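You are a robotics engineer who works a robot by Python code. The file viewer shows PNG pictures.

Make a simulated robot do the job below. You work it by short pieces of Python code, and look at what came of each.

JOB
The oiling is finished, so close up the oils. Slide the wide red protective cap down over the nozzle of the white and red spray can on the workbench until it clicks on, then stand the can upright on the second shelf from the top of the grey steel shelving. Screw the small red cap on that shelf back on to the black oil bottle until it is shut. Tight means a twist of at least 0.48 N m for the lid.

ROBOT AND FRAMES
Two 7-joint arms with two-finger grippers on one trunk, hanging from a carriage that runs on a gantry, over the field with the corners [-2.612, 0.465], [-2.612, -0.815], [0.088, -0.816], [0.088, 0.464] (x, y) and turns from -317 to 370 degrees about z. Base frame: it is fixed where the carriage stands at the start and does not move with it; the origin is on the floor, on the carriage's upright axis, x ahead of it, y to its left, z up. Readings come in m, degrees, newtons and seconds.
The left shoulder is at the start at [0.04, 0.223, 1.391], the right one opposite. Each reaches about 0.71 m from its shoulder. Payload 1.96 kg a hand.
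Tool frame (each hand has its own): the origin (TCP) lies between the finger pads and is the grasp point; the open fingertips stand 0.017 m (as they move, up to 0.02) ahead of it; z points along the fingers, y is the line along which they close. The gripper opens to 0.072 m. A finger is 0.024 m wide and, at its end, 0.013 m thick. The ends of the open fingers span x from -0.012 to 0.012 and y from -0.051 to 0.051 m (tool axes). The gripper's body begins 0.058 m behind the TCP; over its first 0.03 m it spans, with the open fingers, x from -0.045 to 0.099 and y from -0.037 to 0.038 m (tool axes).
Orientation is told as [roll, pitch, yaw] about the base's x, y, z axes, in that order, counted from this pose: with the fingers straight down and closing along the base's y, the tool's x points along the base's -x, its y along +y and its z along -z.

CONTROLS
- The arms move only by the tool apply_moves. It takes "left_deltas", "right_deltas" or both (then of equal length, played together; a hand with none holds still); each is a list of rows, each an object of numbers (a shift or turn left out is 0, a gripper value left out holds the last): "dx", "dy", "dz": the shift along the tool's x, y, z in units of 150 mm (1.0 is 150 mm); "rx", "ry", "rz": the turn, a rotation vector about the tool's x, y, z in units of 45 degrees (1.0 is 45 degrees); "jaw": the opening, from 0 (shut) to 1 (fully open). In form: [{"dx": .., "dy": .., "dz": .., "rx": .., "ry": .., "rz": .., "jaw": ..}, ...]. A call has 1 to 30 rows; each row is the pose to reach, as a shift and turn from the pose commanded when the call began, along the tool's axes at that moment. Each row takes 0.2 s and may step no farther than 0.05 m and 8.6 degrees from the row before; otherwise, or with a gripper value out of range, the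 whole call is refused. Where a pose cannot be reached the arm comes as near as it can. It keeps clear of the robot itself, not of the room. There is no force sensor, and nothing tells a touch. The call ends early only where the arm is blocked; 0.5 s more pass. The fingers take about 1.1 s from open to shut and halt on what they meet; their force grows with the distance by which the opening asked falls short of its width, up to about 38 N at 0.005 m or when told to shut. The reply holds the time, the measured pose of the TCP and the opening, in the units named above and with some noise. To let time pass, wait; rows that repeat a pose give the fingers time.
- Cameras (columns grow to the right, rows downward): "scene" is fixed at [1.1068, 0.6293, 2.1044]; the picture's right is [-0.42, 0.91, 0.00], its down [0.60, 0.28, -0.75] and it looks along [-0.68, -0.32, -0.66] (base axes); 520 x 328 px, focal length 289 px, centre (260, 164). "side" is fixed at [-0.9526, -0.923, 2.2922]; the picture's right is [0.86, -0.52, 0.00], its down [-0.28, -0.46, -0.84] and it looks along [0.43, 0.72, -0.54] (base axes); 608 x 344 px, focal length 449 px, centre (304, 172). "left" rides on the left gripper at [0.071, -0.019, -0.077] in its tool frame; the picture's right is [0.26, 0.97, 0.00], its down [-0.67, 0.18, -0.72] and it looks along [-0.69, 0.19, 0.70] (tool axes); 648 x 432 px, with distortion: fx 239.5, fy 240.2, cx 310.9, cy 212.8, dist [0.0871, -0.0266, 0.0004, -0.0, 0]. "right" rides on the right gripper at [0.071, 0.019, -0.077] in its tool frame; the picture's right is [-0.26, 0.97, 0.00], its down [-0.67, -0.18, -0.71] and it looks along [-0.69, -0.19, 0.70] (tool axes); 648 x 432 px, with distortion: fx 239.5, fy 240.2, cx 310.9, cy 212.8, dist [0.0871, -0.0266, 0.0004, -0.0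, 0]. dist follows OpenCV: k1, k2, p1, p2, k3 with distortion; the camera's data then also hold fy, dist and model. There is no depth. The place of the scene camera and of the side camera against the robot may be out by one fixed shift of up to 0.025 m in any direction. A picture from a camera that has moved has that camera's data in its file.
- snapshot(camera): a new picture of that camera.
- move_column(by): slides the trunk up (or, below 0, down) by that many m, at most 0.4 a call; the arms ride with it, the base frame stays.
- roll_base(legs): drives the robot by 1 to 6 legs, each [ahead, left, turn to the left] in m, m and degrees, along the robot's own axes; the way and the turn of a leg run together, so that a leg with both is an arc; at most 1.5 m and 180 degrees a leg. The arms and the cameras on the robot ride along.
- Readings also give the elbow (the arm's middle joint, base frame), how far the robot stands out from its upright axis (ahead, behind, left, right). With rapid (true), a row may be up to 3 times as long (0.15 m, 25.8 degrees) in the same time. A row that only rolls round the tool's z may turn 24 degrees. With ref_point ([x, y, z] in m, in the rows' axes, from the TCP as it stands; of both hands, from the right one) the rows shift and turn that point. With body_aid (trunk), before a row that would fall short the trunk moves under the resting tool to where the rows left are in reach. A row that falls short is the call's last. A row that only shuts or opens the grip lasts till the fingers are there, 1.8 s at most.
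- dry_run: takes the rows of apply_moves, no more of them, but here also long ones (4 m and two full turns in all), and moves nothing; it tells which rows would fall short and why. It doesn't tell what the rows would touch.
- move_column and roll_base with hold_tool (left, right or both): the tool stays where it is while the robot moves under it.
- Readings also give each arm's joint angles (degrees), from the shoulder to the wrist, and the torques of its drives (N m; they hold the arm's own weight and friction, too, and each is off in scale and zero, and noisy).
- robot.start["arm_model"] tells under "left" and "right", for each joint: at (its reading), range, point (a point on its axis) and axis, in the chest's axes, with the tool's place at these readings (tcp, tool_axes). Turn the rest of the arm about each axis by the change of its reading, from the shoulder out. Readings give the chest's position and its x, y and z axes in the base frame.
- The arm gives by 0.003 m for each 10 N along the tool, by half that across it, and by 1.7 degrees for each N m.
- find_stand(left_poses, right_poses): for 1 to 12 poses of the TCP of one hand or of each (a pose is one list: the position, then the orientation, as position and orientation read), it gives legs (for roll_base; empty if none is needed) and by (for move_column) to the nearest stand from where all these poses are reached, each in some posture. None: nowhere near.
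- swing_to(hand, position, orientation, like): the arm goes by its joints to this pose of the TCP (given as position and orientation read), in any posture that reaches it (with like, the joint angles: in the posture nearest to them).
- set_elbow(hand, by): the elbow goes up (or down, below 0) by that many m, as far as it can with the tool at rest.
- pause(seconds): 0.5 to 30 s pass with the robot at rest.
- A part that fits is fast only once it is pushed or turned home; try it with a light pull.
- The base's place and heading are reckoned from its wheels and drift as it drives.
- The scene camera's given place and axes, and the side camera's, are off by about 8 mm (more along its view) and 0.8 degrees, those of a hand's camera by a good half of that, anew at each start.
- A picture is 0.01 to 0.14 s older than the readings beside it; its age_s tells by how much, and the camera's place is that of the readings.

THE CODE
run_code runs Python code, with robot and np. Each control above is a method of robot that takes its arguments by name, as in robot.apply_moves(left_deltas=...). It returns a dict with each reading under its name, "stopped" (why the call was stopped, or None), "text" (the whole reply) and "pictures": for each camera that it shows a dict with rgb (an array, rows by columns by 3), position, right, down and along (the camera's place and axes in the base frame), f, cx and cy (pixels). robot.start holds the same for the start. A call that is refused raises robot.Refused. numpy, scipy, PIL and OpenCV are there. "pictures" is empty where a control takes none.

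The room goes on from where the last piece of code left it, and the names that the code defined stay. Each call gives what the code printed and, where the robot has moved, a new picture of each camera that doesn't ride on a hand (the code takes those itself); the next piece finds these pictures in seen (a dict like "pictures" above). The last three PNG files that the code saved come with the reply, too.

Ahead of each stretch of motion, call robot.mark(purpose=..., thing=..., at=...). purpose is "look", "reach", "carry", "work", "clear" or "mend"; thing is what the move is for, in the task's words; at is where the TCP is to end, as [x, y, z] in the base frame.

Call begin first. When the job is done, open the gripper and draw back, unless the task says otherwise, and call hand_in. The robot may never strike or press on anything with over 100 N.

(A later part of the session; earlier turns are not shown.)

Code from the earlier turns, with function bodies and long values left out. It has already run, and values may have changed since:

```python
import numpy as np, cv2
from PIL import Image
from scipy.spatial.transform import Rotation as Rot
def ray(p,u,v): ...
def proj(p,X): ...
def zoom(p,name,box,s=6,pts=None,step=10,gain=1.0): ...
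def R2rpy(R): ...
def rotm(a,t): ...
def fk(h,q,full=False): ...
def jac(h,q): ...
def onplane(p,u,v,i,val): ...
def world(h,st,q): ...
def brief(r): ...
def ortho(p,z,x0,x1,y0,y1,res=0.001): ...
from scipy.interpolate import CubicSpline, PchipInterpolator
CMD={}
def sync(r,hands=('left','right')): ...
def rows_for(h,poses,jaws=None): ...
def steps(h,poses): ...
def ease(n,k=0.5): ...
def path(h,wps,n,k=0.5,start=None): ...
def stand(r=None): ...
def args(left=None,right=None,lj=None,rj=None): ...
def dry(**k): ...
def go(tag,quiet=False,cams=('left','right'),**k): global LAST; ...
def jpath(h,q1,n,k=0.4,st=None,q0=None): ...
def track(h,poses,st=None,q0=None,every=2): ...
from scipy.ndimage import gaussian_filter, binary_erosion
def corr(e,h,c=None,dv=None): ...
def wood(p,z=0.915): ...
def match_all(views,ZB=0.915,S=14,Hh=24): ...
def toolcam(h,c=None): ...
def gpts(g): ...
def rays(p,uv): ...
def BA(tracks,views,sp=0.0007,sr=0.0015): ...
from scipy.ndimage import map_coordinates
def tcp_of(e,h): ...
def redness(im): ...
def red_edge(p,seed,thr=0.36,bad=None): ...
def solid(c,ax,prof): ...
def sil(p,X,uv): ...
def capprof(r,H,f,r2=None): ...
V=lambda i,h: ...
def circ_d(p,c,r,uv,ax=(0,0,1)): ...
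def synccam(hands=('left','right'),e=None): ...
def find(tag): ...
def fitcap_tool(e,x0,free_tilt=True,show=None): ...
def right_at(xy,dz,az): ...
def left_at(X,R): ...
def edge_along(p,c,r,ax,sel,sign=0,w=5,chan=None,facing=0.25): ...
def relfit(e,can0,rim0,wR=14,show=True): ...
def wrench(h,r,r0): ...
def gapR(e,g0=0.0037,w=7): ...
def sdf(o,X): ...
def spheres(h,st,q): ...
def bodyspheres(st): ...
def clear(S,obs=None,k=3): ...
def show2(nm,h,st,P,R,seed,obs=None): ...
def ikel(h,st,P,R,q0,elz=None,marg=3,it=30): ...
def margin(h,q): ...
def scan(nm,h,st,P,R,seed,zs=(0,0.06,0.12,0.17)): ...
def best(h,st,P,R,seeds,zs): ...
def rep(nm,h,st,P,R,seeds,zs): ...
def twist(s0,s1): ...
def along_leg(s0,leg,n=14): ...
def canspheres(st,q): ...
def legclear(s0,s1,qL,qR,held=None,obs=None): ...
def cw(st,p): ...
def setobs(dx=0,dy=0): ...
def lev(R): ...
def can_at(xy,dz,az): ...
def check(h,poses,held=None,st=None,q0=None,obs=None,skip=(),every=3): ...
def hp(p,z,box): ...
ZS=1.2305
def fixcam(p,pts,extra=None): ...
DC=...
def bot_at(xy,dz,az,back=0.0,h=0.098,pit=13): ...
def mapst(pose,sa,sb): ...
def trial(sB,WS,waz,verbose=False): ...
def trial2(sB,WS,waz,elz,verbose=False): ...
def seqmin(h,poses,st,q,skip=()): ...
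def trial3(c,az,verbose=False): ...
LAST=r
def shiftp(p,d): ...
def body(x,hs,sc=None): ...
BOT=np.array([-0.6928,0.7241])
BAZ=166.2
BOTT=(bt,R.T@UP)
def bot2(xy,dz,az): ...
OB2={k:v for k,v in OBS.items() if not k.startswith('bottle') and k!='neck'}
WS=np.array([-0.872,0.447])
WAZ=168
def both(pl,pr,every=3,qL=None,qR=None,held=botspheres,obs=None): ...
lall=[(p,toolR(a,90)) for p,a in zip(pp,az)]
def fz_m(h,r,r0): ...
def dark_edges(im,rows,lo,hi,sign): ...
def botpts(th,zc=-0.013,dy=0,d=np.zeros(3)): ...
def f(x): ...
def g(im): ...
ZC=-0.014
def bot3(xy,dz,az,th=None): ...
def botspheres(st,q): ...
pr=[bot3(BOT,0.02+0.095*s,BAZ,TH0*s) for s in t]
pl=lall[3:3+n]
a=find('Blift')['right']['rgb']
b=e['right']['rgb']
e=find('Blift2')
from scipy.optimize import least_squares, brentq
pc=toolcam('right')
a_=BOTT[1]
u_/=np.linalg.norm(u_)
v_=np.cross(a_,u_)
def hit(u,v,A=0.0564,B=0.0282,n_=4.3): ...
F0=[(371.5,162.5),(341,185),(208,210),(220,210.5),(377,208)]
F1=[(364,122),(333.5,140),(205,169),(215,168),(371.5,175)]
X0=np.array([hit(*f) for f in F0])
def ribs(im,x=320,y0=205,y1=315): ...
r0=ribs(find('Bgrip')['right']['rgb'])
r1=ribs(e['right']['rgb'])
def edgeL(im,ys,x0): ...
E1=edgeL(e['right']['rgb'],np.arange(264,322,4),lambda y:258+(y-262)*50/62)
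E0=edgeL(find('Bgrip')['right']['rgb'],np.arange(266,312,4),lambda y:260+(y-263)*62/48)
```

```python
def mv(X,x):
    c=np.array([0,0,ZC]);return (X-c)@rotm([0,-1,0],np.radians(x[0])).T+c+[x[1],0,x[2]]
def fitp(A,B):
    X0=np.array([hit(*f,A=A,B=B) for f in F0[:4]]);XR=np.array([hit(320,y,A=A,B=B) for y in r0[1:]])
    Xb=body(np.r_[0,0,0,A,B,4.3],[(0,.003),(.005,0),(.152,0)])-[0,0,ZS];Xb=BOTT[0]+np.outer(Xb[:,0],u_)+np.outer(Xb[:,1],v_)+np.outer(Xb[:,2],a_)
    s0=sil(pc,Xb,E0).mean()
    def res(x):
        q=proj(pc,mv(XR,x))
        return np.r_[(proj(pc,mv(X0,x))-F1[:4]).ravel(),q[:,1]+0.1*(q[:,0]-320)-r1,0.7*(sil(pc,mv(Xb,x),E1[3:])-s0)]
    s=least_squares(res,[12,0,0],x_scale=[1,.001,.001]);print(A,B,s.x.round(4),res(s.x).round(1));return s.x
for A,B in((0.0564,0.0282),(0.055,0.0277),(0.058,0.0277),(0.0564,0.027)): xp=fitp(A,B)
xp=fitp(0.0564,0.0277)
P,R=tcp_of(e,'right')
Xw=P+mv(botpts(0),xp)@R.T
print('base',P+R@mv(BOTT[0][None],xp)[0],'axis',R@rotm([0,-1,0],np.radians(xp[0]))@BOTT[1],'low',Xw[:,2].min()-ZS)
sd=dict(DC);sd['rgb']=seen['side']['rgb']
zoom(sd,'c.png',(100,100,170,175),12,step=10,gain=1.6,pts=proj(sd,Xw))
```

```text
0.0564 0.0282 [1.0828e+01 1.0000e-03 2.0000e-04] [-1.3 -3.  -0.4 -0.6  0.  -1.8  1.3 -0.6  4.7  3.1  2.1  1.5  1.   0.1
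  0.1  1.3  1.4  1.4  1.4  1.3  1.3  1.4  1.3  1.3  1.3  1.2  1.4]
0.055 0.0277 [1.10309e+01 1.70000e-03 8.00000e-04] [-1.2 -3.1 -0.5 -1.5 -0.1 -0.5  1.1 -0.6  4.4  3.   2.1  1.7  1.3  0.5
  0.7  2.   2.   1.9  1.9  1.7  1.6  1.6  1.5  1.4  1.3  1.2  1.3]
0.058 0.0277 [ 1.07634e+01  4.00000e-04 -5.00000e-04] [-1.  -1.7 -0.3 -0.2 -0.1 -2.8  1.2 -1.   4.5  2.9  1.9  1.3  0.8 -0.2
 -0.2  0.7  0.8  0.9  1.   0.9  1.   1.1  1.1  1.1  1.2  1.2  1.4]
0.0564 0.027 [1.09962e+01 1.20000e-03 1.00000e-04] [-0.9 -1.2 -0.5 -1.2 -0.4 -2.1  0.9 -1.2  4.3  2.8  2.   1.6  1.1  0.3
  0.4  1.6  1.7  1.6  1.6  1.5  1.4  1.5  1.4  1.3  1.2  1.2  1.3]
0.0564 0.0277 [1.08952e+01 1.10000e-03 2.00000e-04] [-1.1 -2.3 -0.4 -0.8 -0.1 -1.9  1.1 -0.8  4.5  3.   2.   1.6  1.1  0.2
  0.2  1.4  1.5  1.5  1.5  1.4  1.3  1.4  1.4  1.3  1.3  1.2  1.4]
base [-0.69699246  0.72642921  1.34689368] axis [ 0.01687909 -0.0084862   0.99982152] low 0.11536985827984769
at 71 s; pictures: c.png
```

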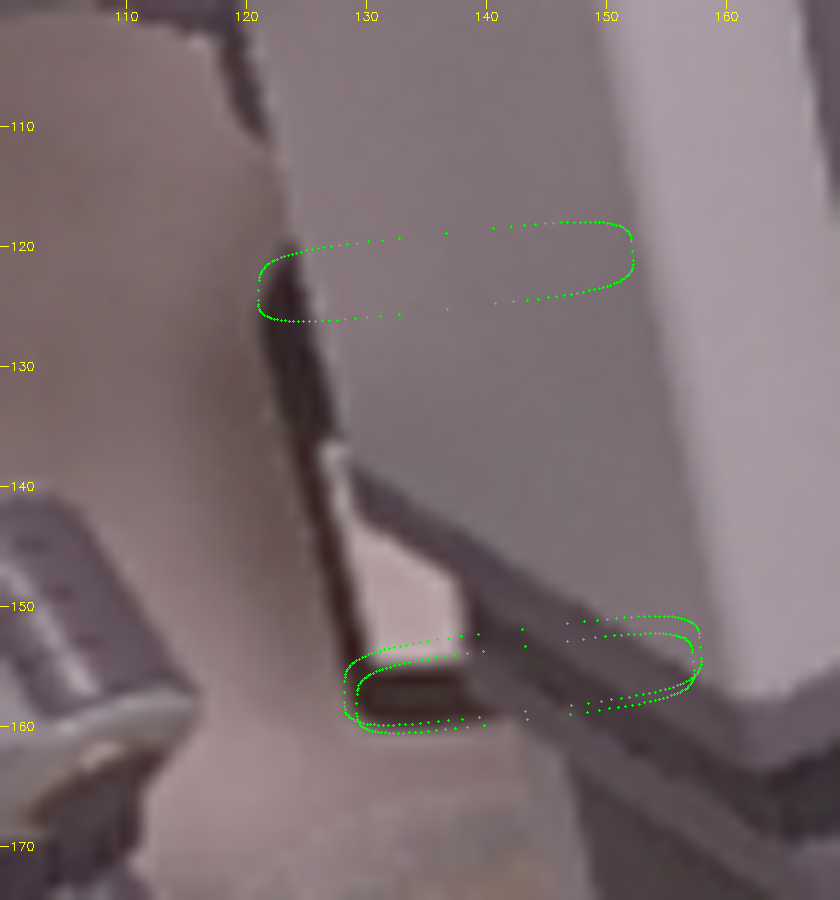

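```python
TH0=11.3
WSx=np.array(WS[:2]);print(WS,WAZ)
def carry_path(wp,n,k=0.5):
    wp=np.array(wp,float);L=np.linalg.norm(np.diff(wp[:,:3],axis=0),axis=1)*wp[1:,4];s=np.r_[0,np.cumsum(L)];s/=s[-1]
    t=np.clip(ease(n,k),0,1);return PchipInterpolator(s,wp[:,:4])(t)
wp=[[*BOT,0.115,BAZ,1],[BOT[0]-0.002,BOT[1]-0.012,0.168,BAZ,1],[BOT[0]-0.016,BOT[1]-0.05,0.199,166.5,1],[-0.765,0.57,0.205,167.3,1],[-0.84,0.475,0.201,168,1],[-0.866,0.447,0.165,168,1],[*WSx,0.06,168,1],[*WSx,0.015,168,1.3],[*WSx,-0.001,168,2.5]]
W=carry_path(wp,24,0.6)
pr=[bot3(w[:2],w[2],w[3]) for w in W]
pl=lall[10:]+[lall[-1]]*2
print(len(pl),len(pr));print(W.round(3))
qL,qR=both(pl,pr,2,held=botspheres)
print(check('right',pr[-6:],q0=qR,obs=OB2,every=5))
dry(left=pl,right=pr)
```

```text
[-0.872  0.447] 168
24 24
[[-6.93000e-01  7.23000e-01  1.28000e-01  1.66200e+02]
 [-6.93000e-01  7.21000e-01  1.43000e-01  1.66200e+02]
 [-6.94000e-01  7.16000e-01  1.60000e-01  1.66200e+02]
 [-6.96000e-01  7.07000e-01  1.76000e-01  1.66220e+02]
 [-7.03000e-01  6.90000e-01  1.92000e-01  1.66367e+02]
 [-7.11000e-01  6.68000e-01  2.00000e-01  1.66548e+02]
 [-7.23000e-01  6.44000e-01  2.02000e-01  1.66733e+02]
 [-7.37000e-01  6.17000e-01  2.04000e-01  1.66940e+02]
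 [-7.53000e-01  5.89000e-01  2.05000e-01  1.67155e+02]
 [-7.71000e-01  5.62000e-01  2.05000e-01  1.67366e+02]
 [-7.91000e-01  5.34000e-01  2.05000e-01  1.67615e+02]
 [-8.13000e-01  5.06000e-01  2.03000e-01  1.67851e+02]
 [-8.34000e-01  4.82000e-01  2.02000e-01  1.67990e+02]
 [-8.53000e-01  4.60000e-01  1.91000e-01  1.68000e+02]
 [-8.66000e-01  4.47000e-01  1.63000e-01  1.68000e+02]
 [-8.69000e-01  4.47000e-01  1.34000e-01  1.68000e+02]
 [-8.71000e-01  4.47000e-01  1.02000e-01  1.68000e+02]
 [-8.72000e-01  4.47000e-01  7.30000e-02  1.68000e+02]
 [-8.72000e-01  4.47000e-01  5.00000e-02  1.68000e+02]
 [-8.72000e-01  4.47000e-01  3.10000e-02  1.68000e+02]
 [-8.72000e-01  4.47000e-01  1.70000e-02  1.68000e+02]
 [-8.72000e-01  4.47000e-01  8.00000e-03  1.68000e+02]
 [-8.72000e-01  4.47000e-01  2.00000e-03  1.68000e+02]
 [-8.72000e-01  4.47000e-01 -1.00000e-03  1.68000e+02]]
0 L [134  17  71 110  71 -38  69] (0.068, 'upFL', 'fore') R [101  50  66  64 -22 -44 107] (0.053, 'wall', 'finger') (0.269, 'cam', 'finger') 
2 L [137  26  76 120  74 -40  89] (0.083, 'upFL', 'fore') R [107  52  65  68 -18 -43 108] (0.061, 'wall', 'finger') (0.284, 'cam', 'upper') 
4 L [140  32  81 128  77 -44 108] (0.1, 'upFL', 'wrist') R [115  55  62  77 -13 -39 108] (0.056, 'jug', 'held') (0.284, 'cam', 'finger') 
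6 L [142  36  84 132  79 -48 126] (0.102, 'upFL', 'wrist') R [122  59  61  93  -9 -30 107] (0.028, 'jug', 'held') (0.255, 'cam', 'finger') 
8 L [143  38  85 133  80 -49 143] (0.101, 'upFL', 'finger') R [127  62  61 108  -5 -18 107] (0.024, 'jug', 'held') (0.206, 'cam', 'finger') 
10 L [142  38  86 133  80 -49 160] (0.103, 'upFL', 'wrist') R [129  60  62 120  -3  -5 109] (0.023, 'jug', 'held') (0.151, 'cam', 'held') 
12 L [142  38  86 133  80 -49 160] (0.103, 'upFL', 'cam') R [130  53  64 128  -3   9 113] (0.037, 'jug', 'held') (0.085, 'cam', 'held') 
14 L [142  38  86 133  80 -49 160] (0.103, 'upFL', 'cam') R [123  45  64 133  -8  22 108] (0.062, 'jug', 'held') (0.042, 'cam', 'finger') 
16 L [142  38  86 133  80 -49 160] (0.103, 'upFL', 'cam') R [110  43  59 132 -20  25  91] (0.048, 'jug', 'hand') (0.042, 'cam', 'held') 
18 L [142  38  86 133  80 -49 160] (0.103, 'upFL', 'cam') R [100  41  56 130 -30  23  78] (0.038, 'jug', 'hand') (0.059, 'cam', 'held') 
20 L [142  38  86 133  80 -49 160] (0.103, 'upFL', 'cam') R [ 93  39  54 127 -35  21  71] (0.038, 'jug', 'hand') (0.072, 'cam', 'held') 
22 L [142  38  86 133  80 -49 160] (0.103, 'upFL', 'cam') R [ 90  38  53 125 -37  20  69] (0.038, 'jug', 'hand') (0.081, 'cam', 'held') 
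23 L [142  38  86 133  80 -49 160] (0.103, 'upFL', 'cam') R [ 90  38  53 125 -38  19  69] (0.038, 'jug', 'hand') (0.083, 'cam', 'held') 
0 [-0.848  0.442  1.389] [100.  40.  56. 130. -30.  23.  78.] el [-0.43  0.45  1.49] [(0.038, 'jug', 'hand'), (0.067, 'jughandle', 'wrist')] 
5 [-0.848  0.442  1.337] [ 90.  38.  53. 125. -38.  19.  69.] el [-0.44  0.45  1.45] [(0.038, 'jug', 'hand'), (0.053, 'shelf', 'fore')] 
[ 89.65822522  37.93029779  52.65653675 124.90710526 -37.77765887
  19.39276499  68.68217961]
left 24 max step [0.0228 8.4   ]
right 24 max step [0.035 0.7  ]
every row is in reach
at 71 s; pictures: scene, side
```

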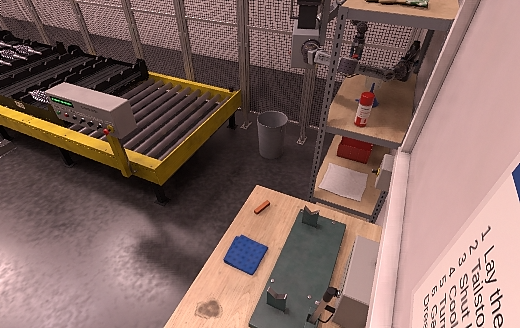

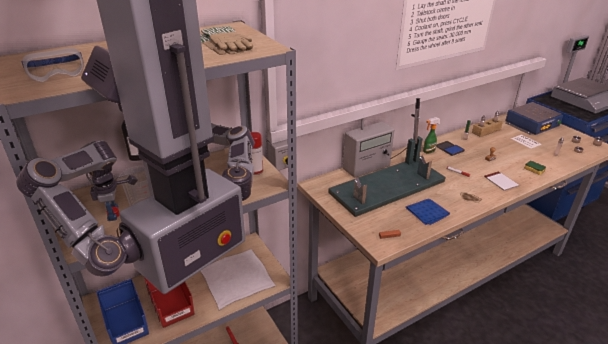

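```python
p=corr(e,'right')
X=solid(np.array([-0.757,0.566,ZS]),[0,0,1],[(0,0.048),(0.1745,0.056)])
zoom(p,'a.png',(40,160,320,400),4,step=20,gain=1.2,pts=proj(p,X))
p=corr(find('Bpre'),'right')
zoom(p,'b.png',(0,0,280,300),4,step=20,gain=1.2,pts=proj(p,X))
```

```text
at 71 s; pictures: a.png, b.png
```

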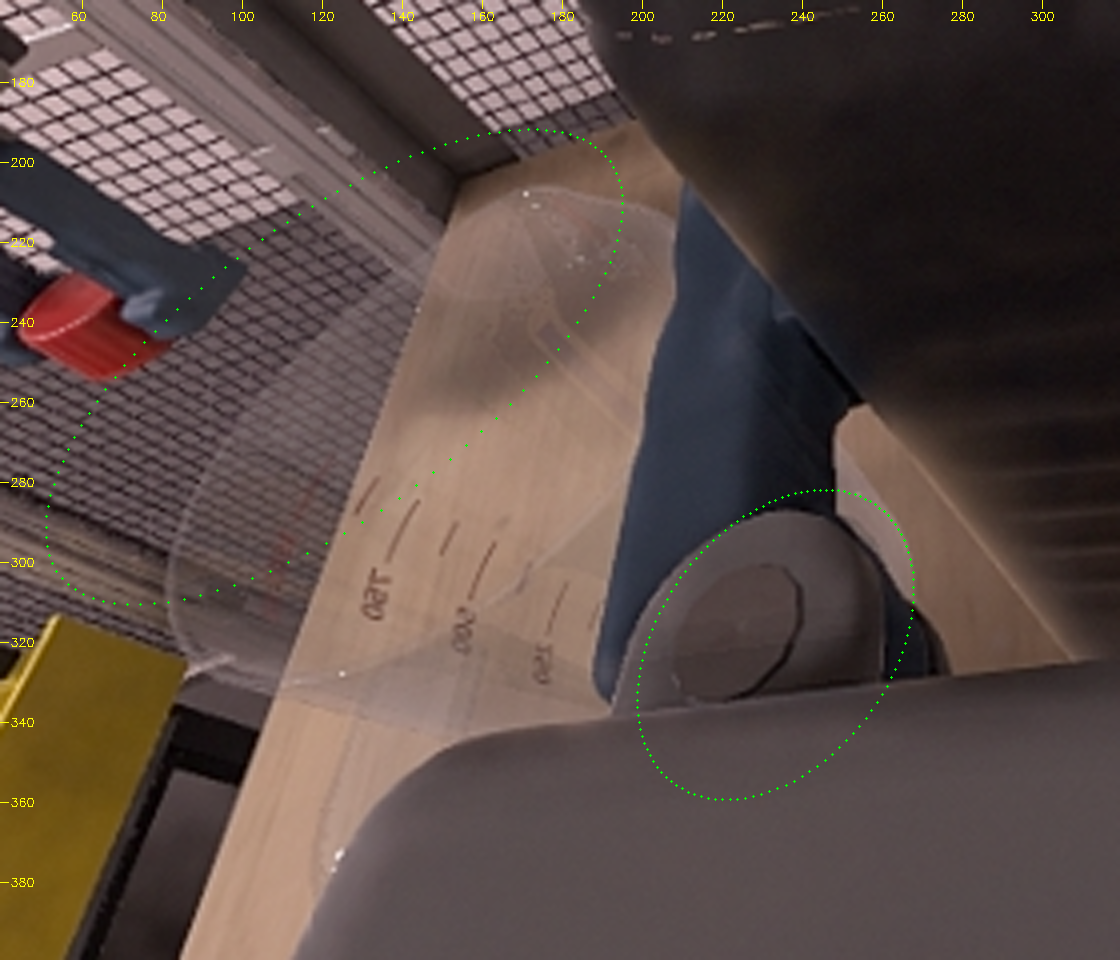

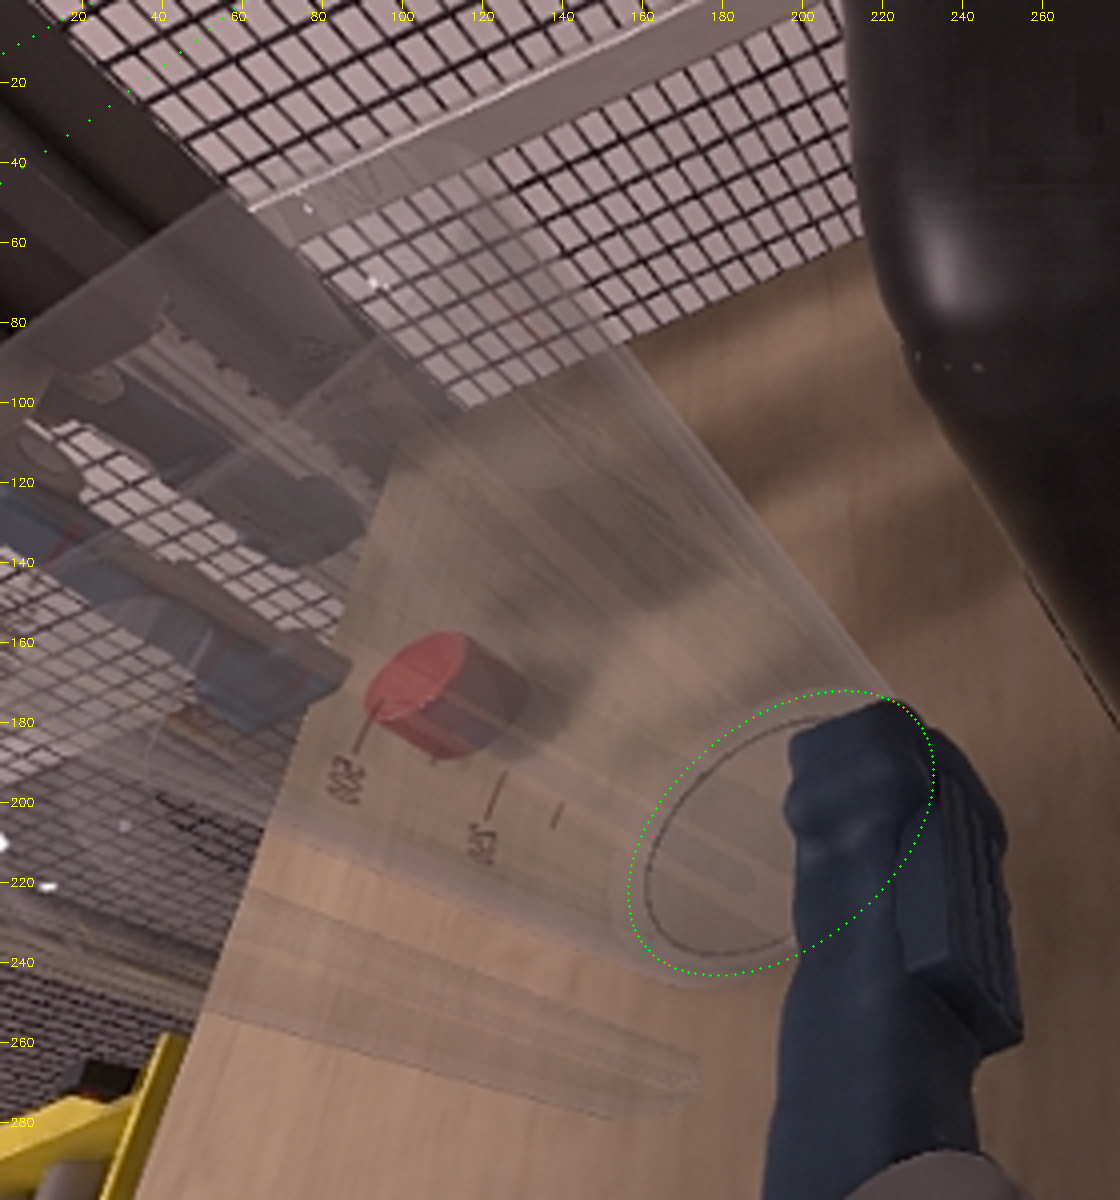

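```python
p=corr(e,'right')
uv=[(81,300),(85,322),(100,331),(125,330),(160,312),(190,285),(150,225),(120,248),(95,272)]
for h in (0.14,0.15,0.16):
    Q=np.array([onplane(p,u,v,2,ZS+h)[:2] for u,v in uv]);s=least_squares(lambda x:np.linalg.norm(Q-x[:2],axis=1)-x[2],[-0.757,0.566,0.056]);print(h,s.x.round(3),np.abs(s.fun).max().round(4))
wp=[[*BOT,0.115,BAZ,1],[BOT[0]-0.002,BOT[1]-0.012,0.16,BAZ,1],[BOT[0]-0.016,BOT[1]-0.05,0.189,166.5,1],[-0.765,0.57,0.195,167.3,1],[-0.84,0.475,0.191,168,1],[-0.866,0.447,0.158,168,1],[*WSx,0.06,168,1],[*WSx,0.015,168,1.3],[*WSx,-0.001,168,2.5]]
W=carry_path(wp,24,0.6)
pr=[bot3(w[:2],w[2],w[3]) for w in W]
robot.mark(purpose='carry',thing='black oil bottle',at=[float(x) for x in pr[-1][0]])
e=go('Bws',left=pl,right=pr)
a=find('Blift2')['right']['rgb'];b=e['right']['rgb']
zoom(e['right'],'a.png',(0,0,648,432),2,step=50,gain=1.5)
zoom(e['left'],'c.png',(0,0,648,432),2,step=50,gain=1.3)
```

```text
0.14 [-0.759  0.557  0.059] 0.0024
0.15 [-0.748  0.568  0.055] 0.0028
0.16 [-0.738  0.578  0.051] 0.0027
STOPPED time: 75.8
left_position: [-0.9248, 0.284, 1.4196]
left_orientation: [0.2, 0.0, -102.3]
left_finger_gap: 0.0396
left_joint angles: [149.1, 36.9, 77.5, 133.9, 72.2, -50.2, 160.7]
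left_joint torques: [8.76, -0.95, 2.72, -3.36, -0.01, 0.17, -0.03]
left_elbow: [-1.1054, 0.1412, 1.6555]
right_position: [-0.8467, 0.4429, 1.365]
right_orientation: [-112.2, 89.5, -124.0]
right_finger_gap: 0.0588
right_joint angles: [93.6, 39.4, 53.5, 127.3, -36.8, 20.0, 71.8]
right_joint torques: [13.07, 0.04, 7.82, 3.28, -4.28, -0.65, 0.02]
right_elbow: [-0.4349, 0.447, 1.4608]
left joints allow a turn about the tool's z of: [330.0, -10.0]
right joints allow a turn about the tool's z of: [100.0, -250.0]
trunk travel left (down, up): [-0.79, 0.05]
robot x, y, heading: [-0.7142, 0.0931, 107.2]
stands out: [0.418, 0.094, 0.42, 0.442]
chest position: [-0.7141, 0.0951, 1.4648]
chest axes: [[-0.2933, 0.956, -0.0004], [-0.956, -0.2933, -0.0001], [-0.0002, 0.0004, 1.0]]
stopped in row 24 (right hand): the arm was blocked; the commanded pose is now the measured one
left meas-cmd mm [ 0.2 -1.  -0.4] deg [-0.04 -0.2  -0.3 ]
right meas-cmd mm [ 1.2  1.  27.8] deg [-0.06  1.94  0.19]
at 76 s; pictures: scene, side, a.png, c.png
```

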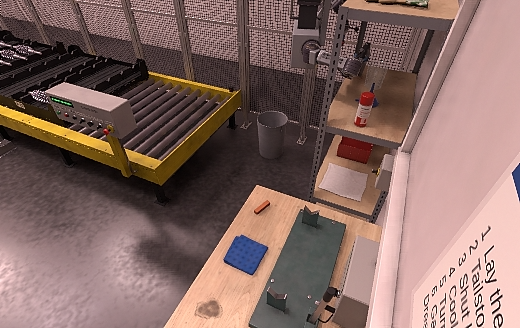

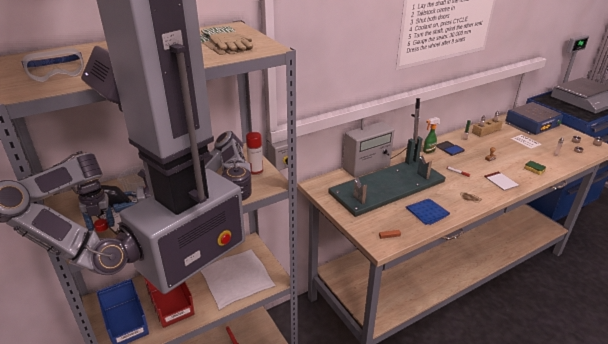

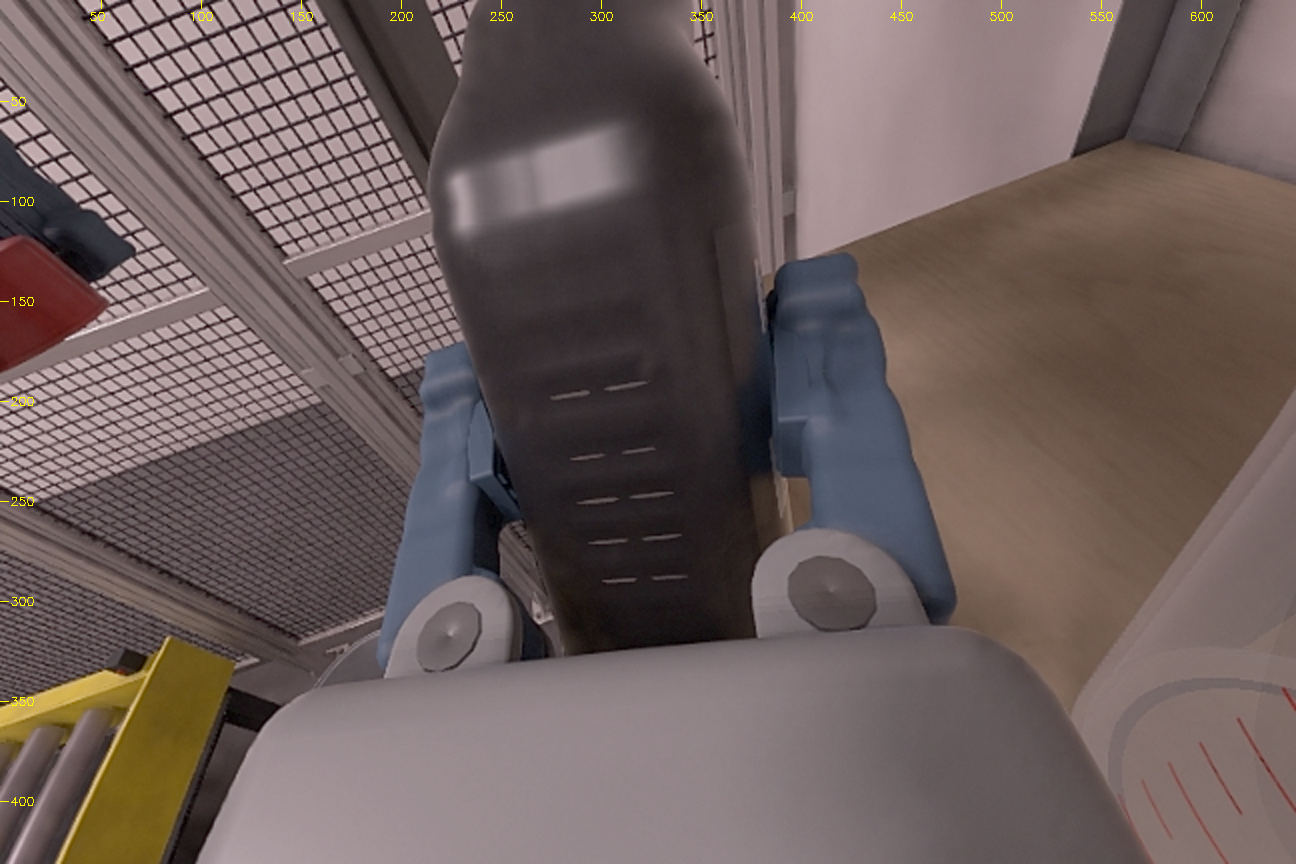

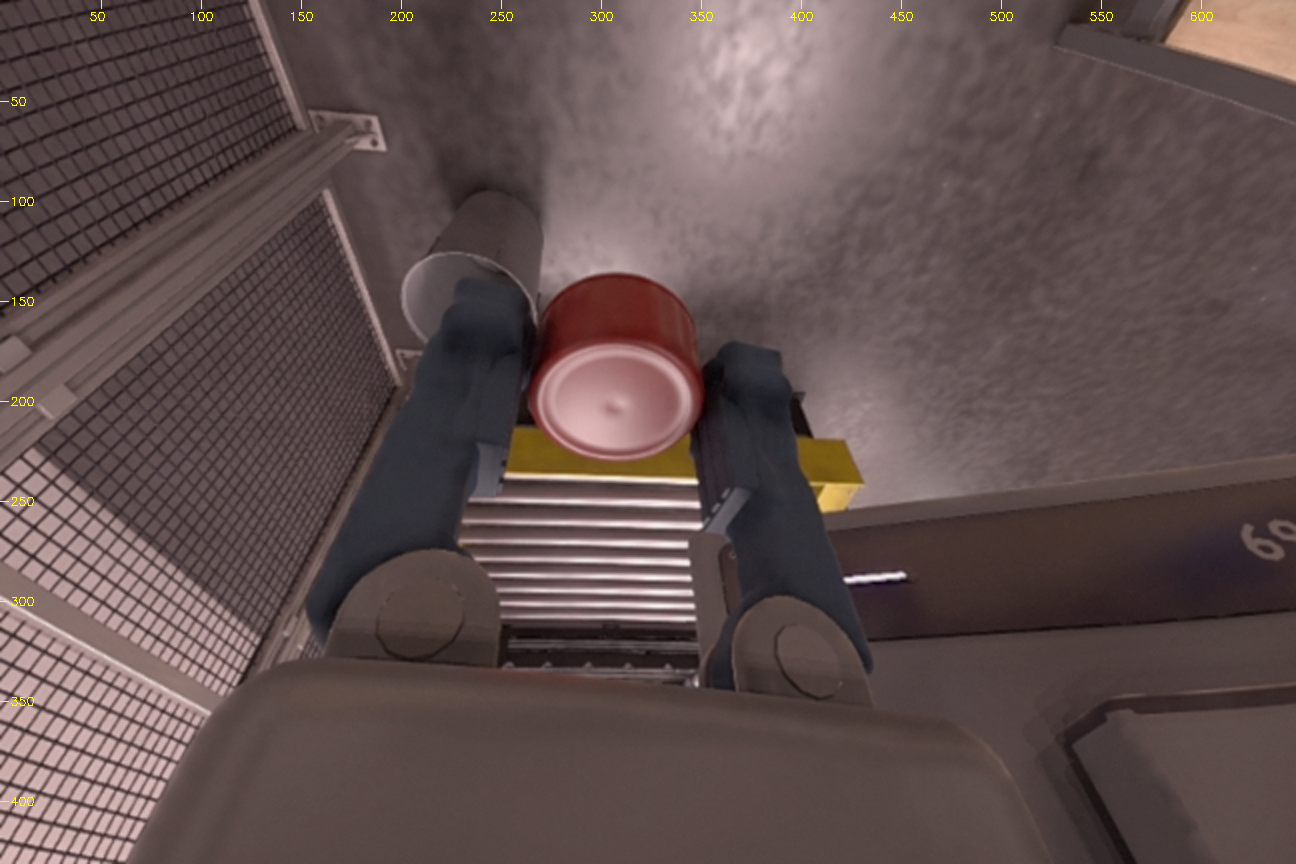

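```python
for h in('right',):
    P,R=tcp_of(e,h);print(P,R[:,2],R2rpy(R))
CMD['right']=(np.array(LAST['right_position']),tcp_of(e,'right')[1])
sd=dict(DC);sd['rgb']=seen['side']['rgb']
zoom(sd,'a.png',(50,140,190,270),8,step=10,gain=1.5)
zoom(seen['scene'],'b.png',(310,10,430,130),8,step=10,gain=1.6)
zoom(e['right'],'c.png',(180,0,430,340),4,step=20,gain=2.0)
print(LAST['text'])
```

```text
[-0.84731223  0.44206685  1.36635513] [-0.97854333  0.2060169   0.00316017] [-106.56205215   89.36479354 -118.45018438]
time: 75.8
left_position: [-0.9248, 0.284, 1.4196]
left_orientation: [0.2, 0.0, -102.3]
left_finger_gap: 0.0396
left_joint angles: [149.1, 36.9, 77.5, 133.9, 72.2, -50.2, 160.7]
left_joint torques: [8.76, -0.95, 2.72, -3.36, -0.01, 0.17, -0.03]
left_elbow: [-1.1054, 0.1412, 1.6555]
right_position: [-0.8467, 0.4429, 1.365]
right_orientation: [-112.2, 89.5, -124.0]
right_finger_gap: 0.0588
right_joint angles: [93.6, 39.4, 53.5, 127.3, -36.8, 20.0, 71.8]
right_joint torques: [13.07, 0.04, 7.82, 3.28, -4.28, -0.65, 0.02]
right_elbow: [-0.4349, 0.447, 1.4608]
left joints allow a turn about the tool's z of: [330.0, -10.0]
right joints allow a turn about the tool's z of: [100.0, -250.0]
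trunk travel left (down, up): [-0.79, 0.05]
robot x, y, heading: [-0.7142, 0.0931, 107.2]
stands out: [0.418, 0.094, 0.42, 0.442]
chest position: [-0.7141, 0.0951, 1.4648]
chest axes: [[-0.2933, 0.956, -0.0004], [-0.956, -0.2933, -0.0001], [-0.0002, 0.0004, 1.0]]
stopped in row 24 (right hand): the arm was blocked; the commanded pose is now the measured one
at 76 s; pictures: a.png, b.png, c.png
```

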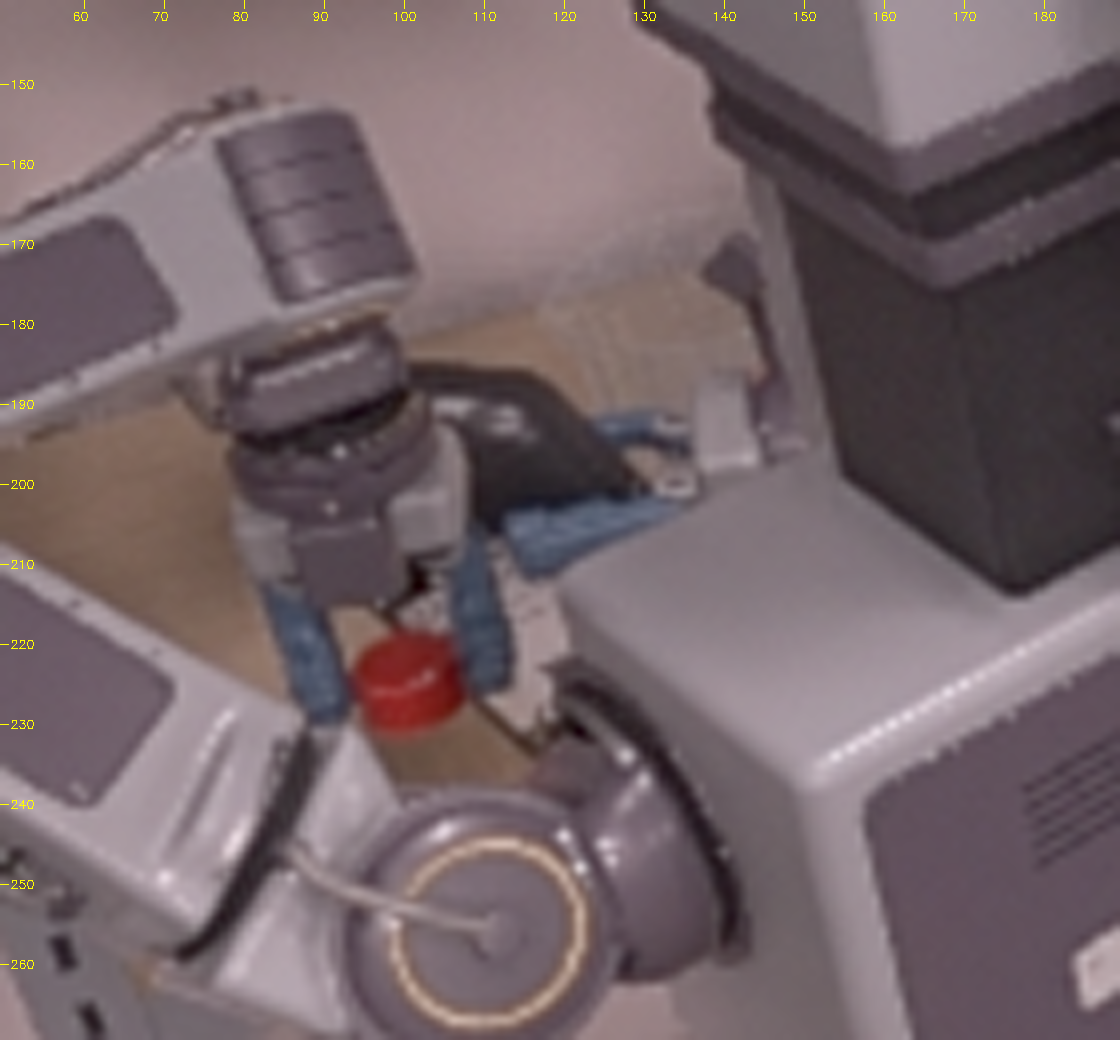

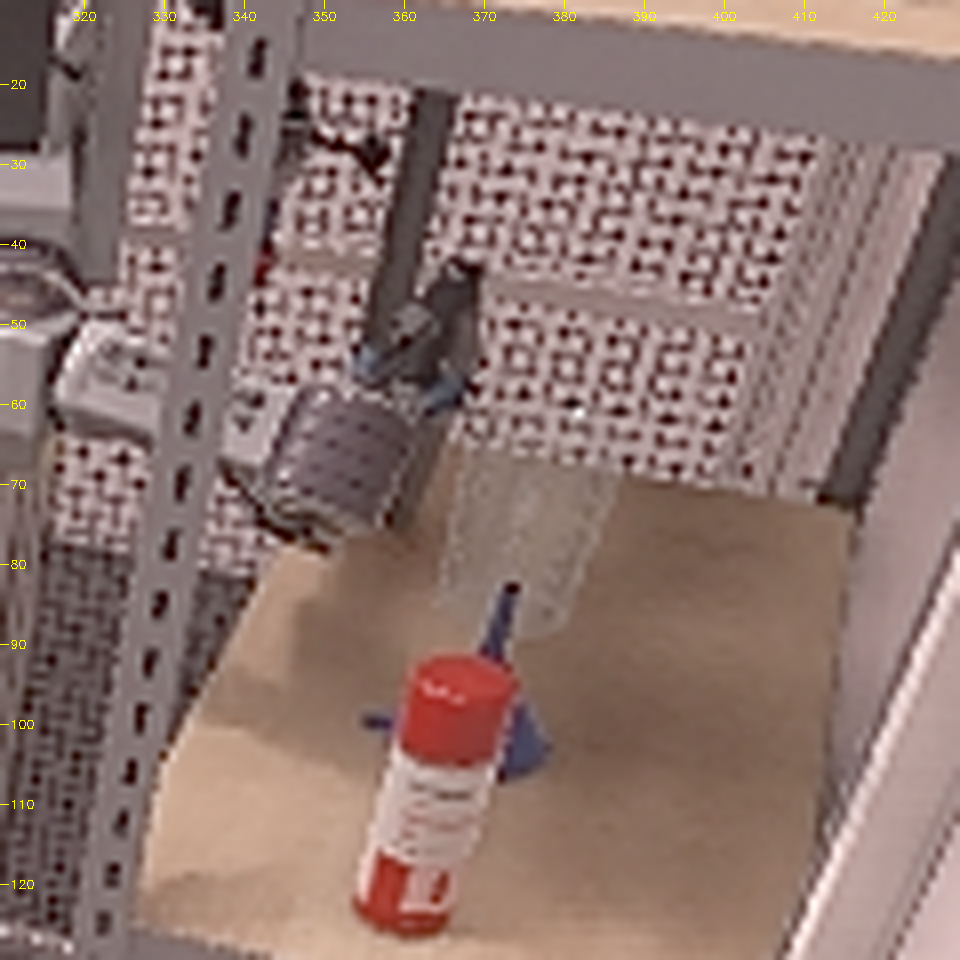

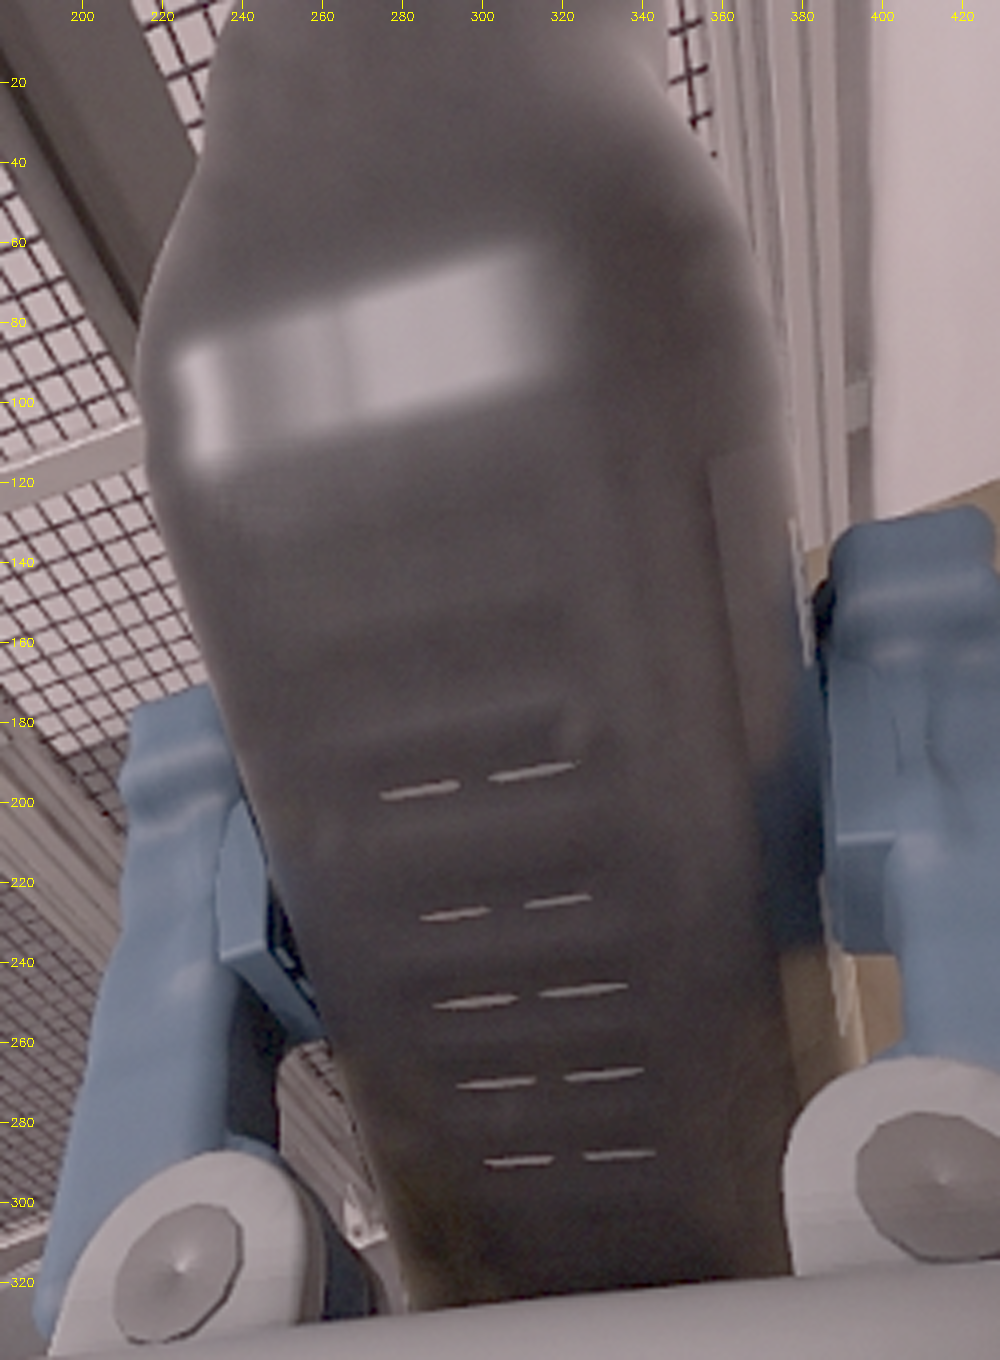

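```python
im=e['right']['rgb']
EL=np.array([(217,122),(220,134),(224,148),(228,161),(233.5,177),(239,193),(244.5,207),(252,229),(262,260),(268,278),(275,299),(281,318)],float)
Lc=hit(377,208,B=0.0277);Le=[hit(379,240,B=0.0277),hit(381,262,B=0.0277)]
print('label corner',[( (X-BOTT[0])@u_,(X-BOTT[0])@v_,(X-BOTT[0])@a_) for X in [Lc]+Le])
zoom(sd,'a.png',(88,178,142,244),16,step=5,gain=1.5)
def pose6(x):
    c=np.array([0,0,ZC]);Q=Rot.from_rotvec(np.radians([x[4],0,x[5]])).as_matrix()@rotm([0,-1,0],np.radians(x[0]));return Q,c-Q@c+[x[1],x[3],x[2]]
Xb=botpts(0)
P,R=tcp_of(e,'right')
def res(x):
    Q,t=pose6(x);X=Xb@Q.T+t
    l0=proj(pc,Lc@Q.T+t)[0];l1=proj(pc,(Lc-0.05*a_)@Q.T+t)[0];dl=(l1-l0)/np.linalg.norm(l1-l0)
    return np.r_[sil(pc,X,EL)-2,2*(l0-[356.5,114]),np.cross(dl,np.array([378,268])-l0),np.cross(dl,np.array([367,195])-l0),x[3]*1000,x[4],x[5]]
s=least_squares(res,[42,0,0,0,0,0],x_scale=[1,.001,.001,.001,1,1]);print(s.x.round(4),s.fun.round(1))
Q,t=pose6(s.x);Xw=P+(Xb@Q.T+t)@R.T
print('axis',R@Q@a_,'low',Xw[np.argmin(Xw[:,2])]-[0,0,ZS])
zoom(sd,'b.png',(88,178,142,244),16,step=5,gain=1.5,pts=proj(sd,Xw))
zoom(e['right'],'c.png',(180,0,430,340),4,step=20,gain=2.0,pts=np.r_[proj(pc,Xb@Q.T+t),EL])
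```

```text
label corner [(np.float64(-0.051627650450919584), np.float64(-0.02119383147874648), np.float64(0.1335417268671025)), (np.float64(-0.051724471593906696), np.float64(-0.02110704896896776), np.float64(0.11327920641294063)), (np.float64(-0.05156278187620291), np.float64(-0.021251029850738803), np.float64(0.09089509643340886))]
[ 3.76399e+01  6.60000e-03  9.80000e-03 -9.00000e-04 -7.63000e-01
  1.26540e+00] [-1.5 -0.5  0.3  0.8  0.8  0.8  0.  -0.1  0.1 -0.1 -0.3 -0.3 -0.3  0.
  0.2  0.8 -0.9 -0.8  1.3]
axis [-0.39843443  0.11685546  0.90972238] low [-0.88000178  0.45318393  0.00607829]
at 76 s; pictures: a.png, b.png, c.png
```

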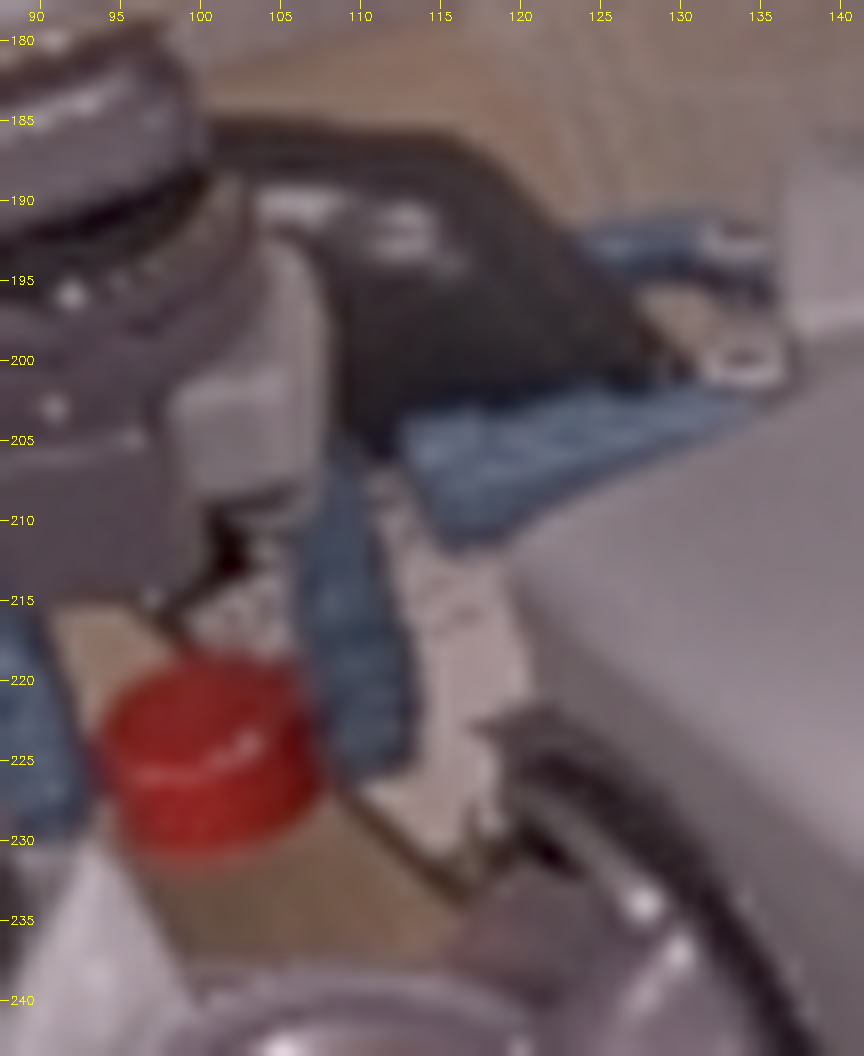

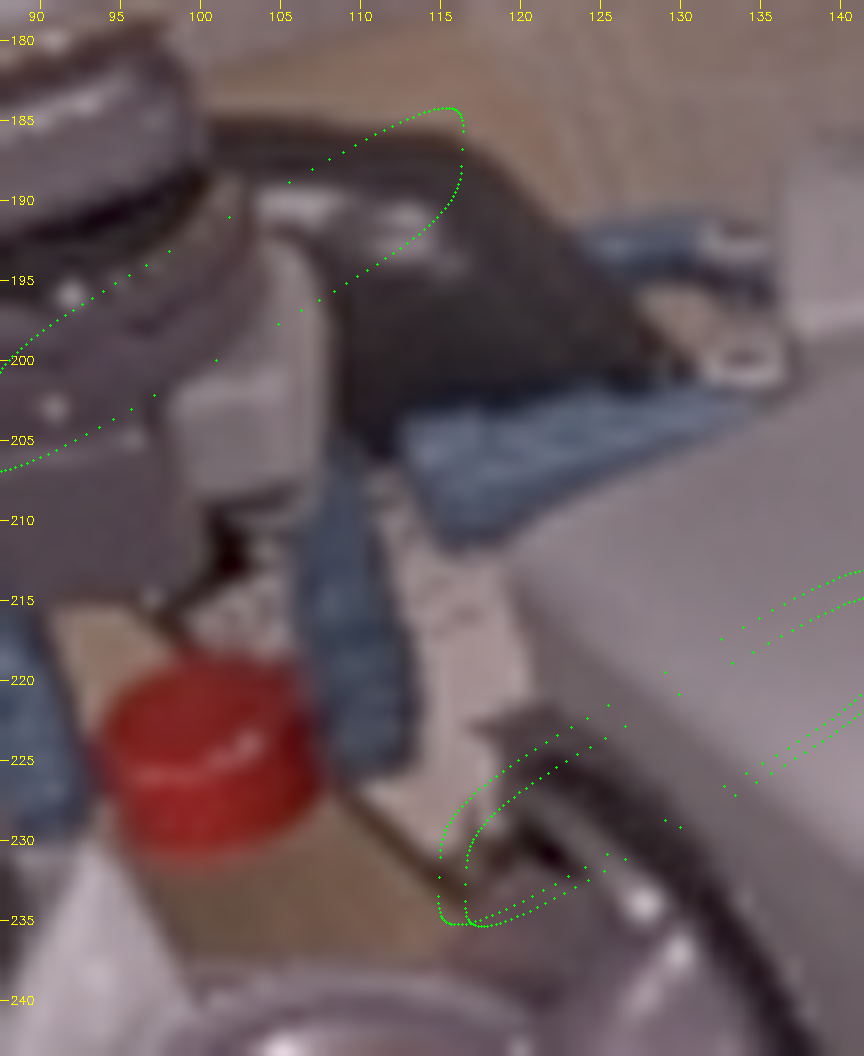

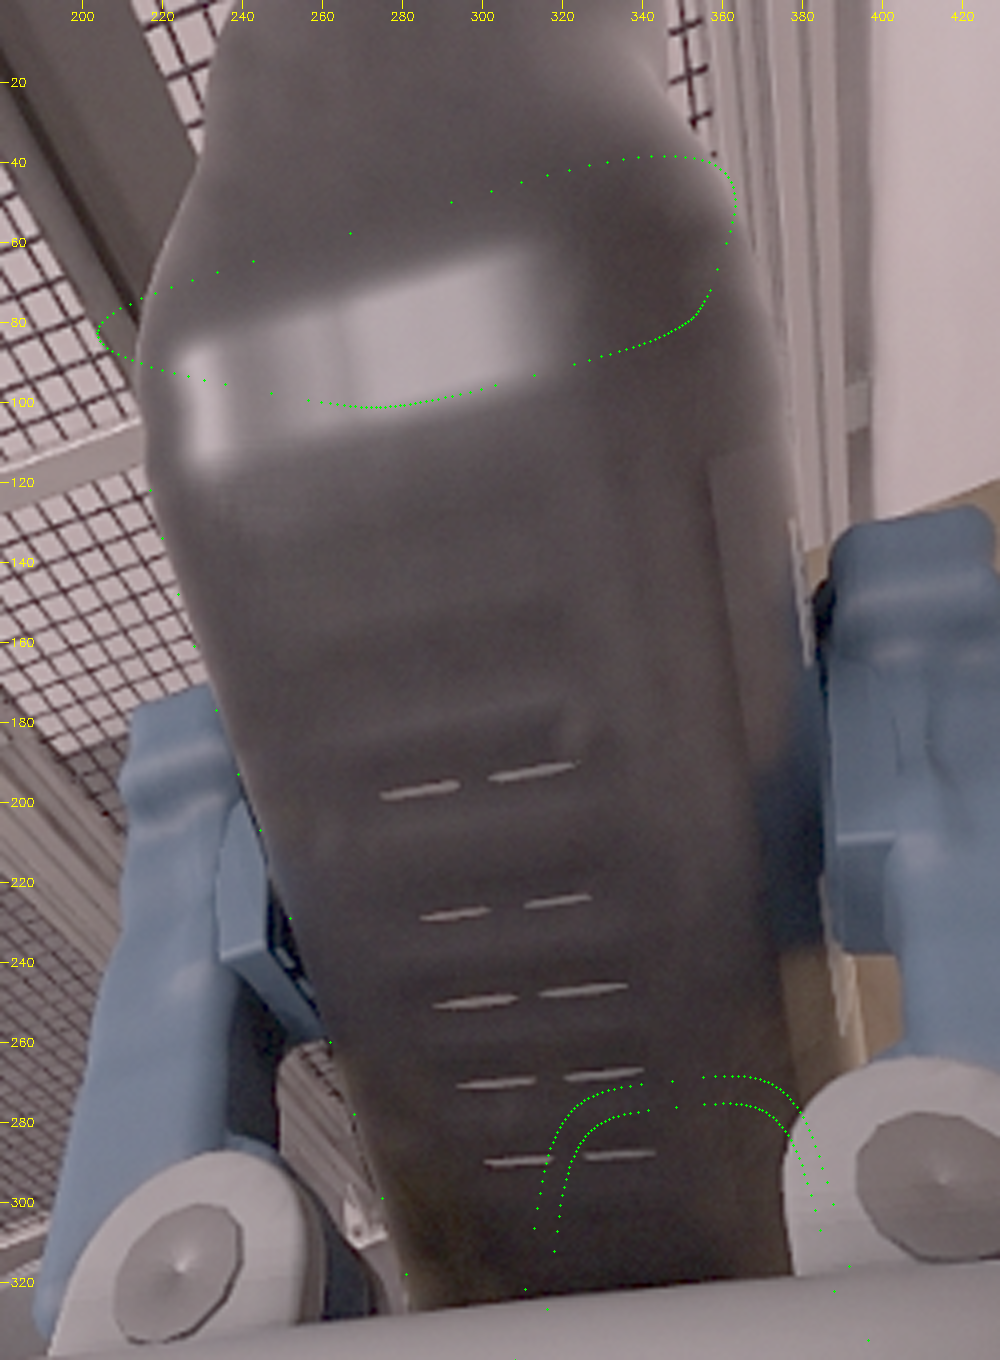

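```python
def gfeat(h,q):
    q=np.array(q,float);J=jac(h,q);P,R=fk(h,q);up=np.array([0,0,1.])
    cols=[J.T@np.r_[up,0,0,0]]+[J.T@np.r_[0,0,0,np.cross(R[:,k],up)] for k in (0,2)]
    return np.array(cols).T
free=['start','base1','col1','mid','pre','at','gripcap','liftcap','base2','atcan','canrel','between','B','Bpre','Bat']
GM={}
for j in (4,5):
    A=np.array([np.r_[gfeat('right',find(t)['r']['right_joint angles'])[j],1] for t in free]);y=np.array([find(t)['r']['right_joint torques'][j] for t in free])
    x=np.linalg.lstsq(A,y,rcond=None)[0];GM[j]=x;print(j,x.round(2),(y-A@x).round(2))
    for t in ['under','carry','A2','Bgrip','Blift','Blift2','Bws']:
        r=find(t)['r'];G=gfeat('right',r['right_joint angles'])[j];d=r['right_joint torques'][j]-np.r_[G,1]@x
        print('  ',t,round(d,2),'N',round(d/(G[0]+0.02*G[2]),1))
```

```text
4 [16.7   0.18 -1.81  0.08] [-0.03  0.03  0.01 -0.04 -0.09  0.03 -0.13 -0.01 -0.02  0.05  0.    0.06
  0.04  0.03  0.07]
   under -0.6 N 2.4
   carry -0.84 N 4.0
   A2 -0.57 N 2.9
   Bgrip 0.13 N -0.7
   Blift -1.99 N 10.1
   Blift2 -2.07 N 10.4
   Bws -2.3 N 9.7
5 [-5.176485e+04 -6.200000e-01  8.955250e+03 -3.800000e-01] [-0.01 -0.06  0.06  0.06  0.03 -0.13  0.02  0.02 -0.03  0.08  0.03 -0.05
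  0.02  0.   -0.02]
   under -0.07 N 1.6
   carry -0.21 N 3.9
   A2 0.14 N 78.1
   Bgrip -0.09 N -2.9
   Blift 0.15 N 4.4
   Blift2 0.93 N 17.1
   Bws -0.29 N 4.7
at 76 s; pictures: none, as the robot has not moved
```

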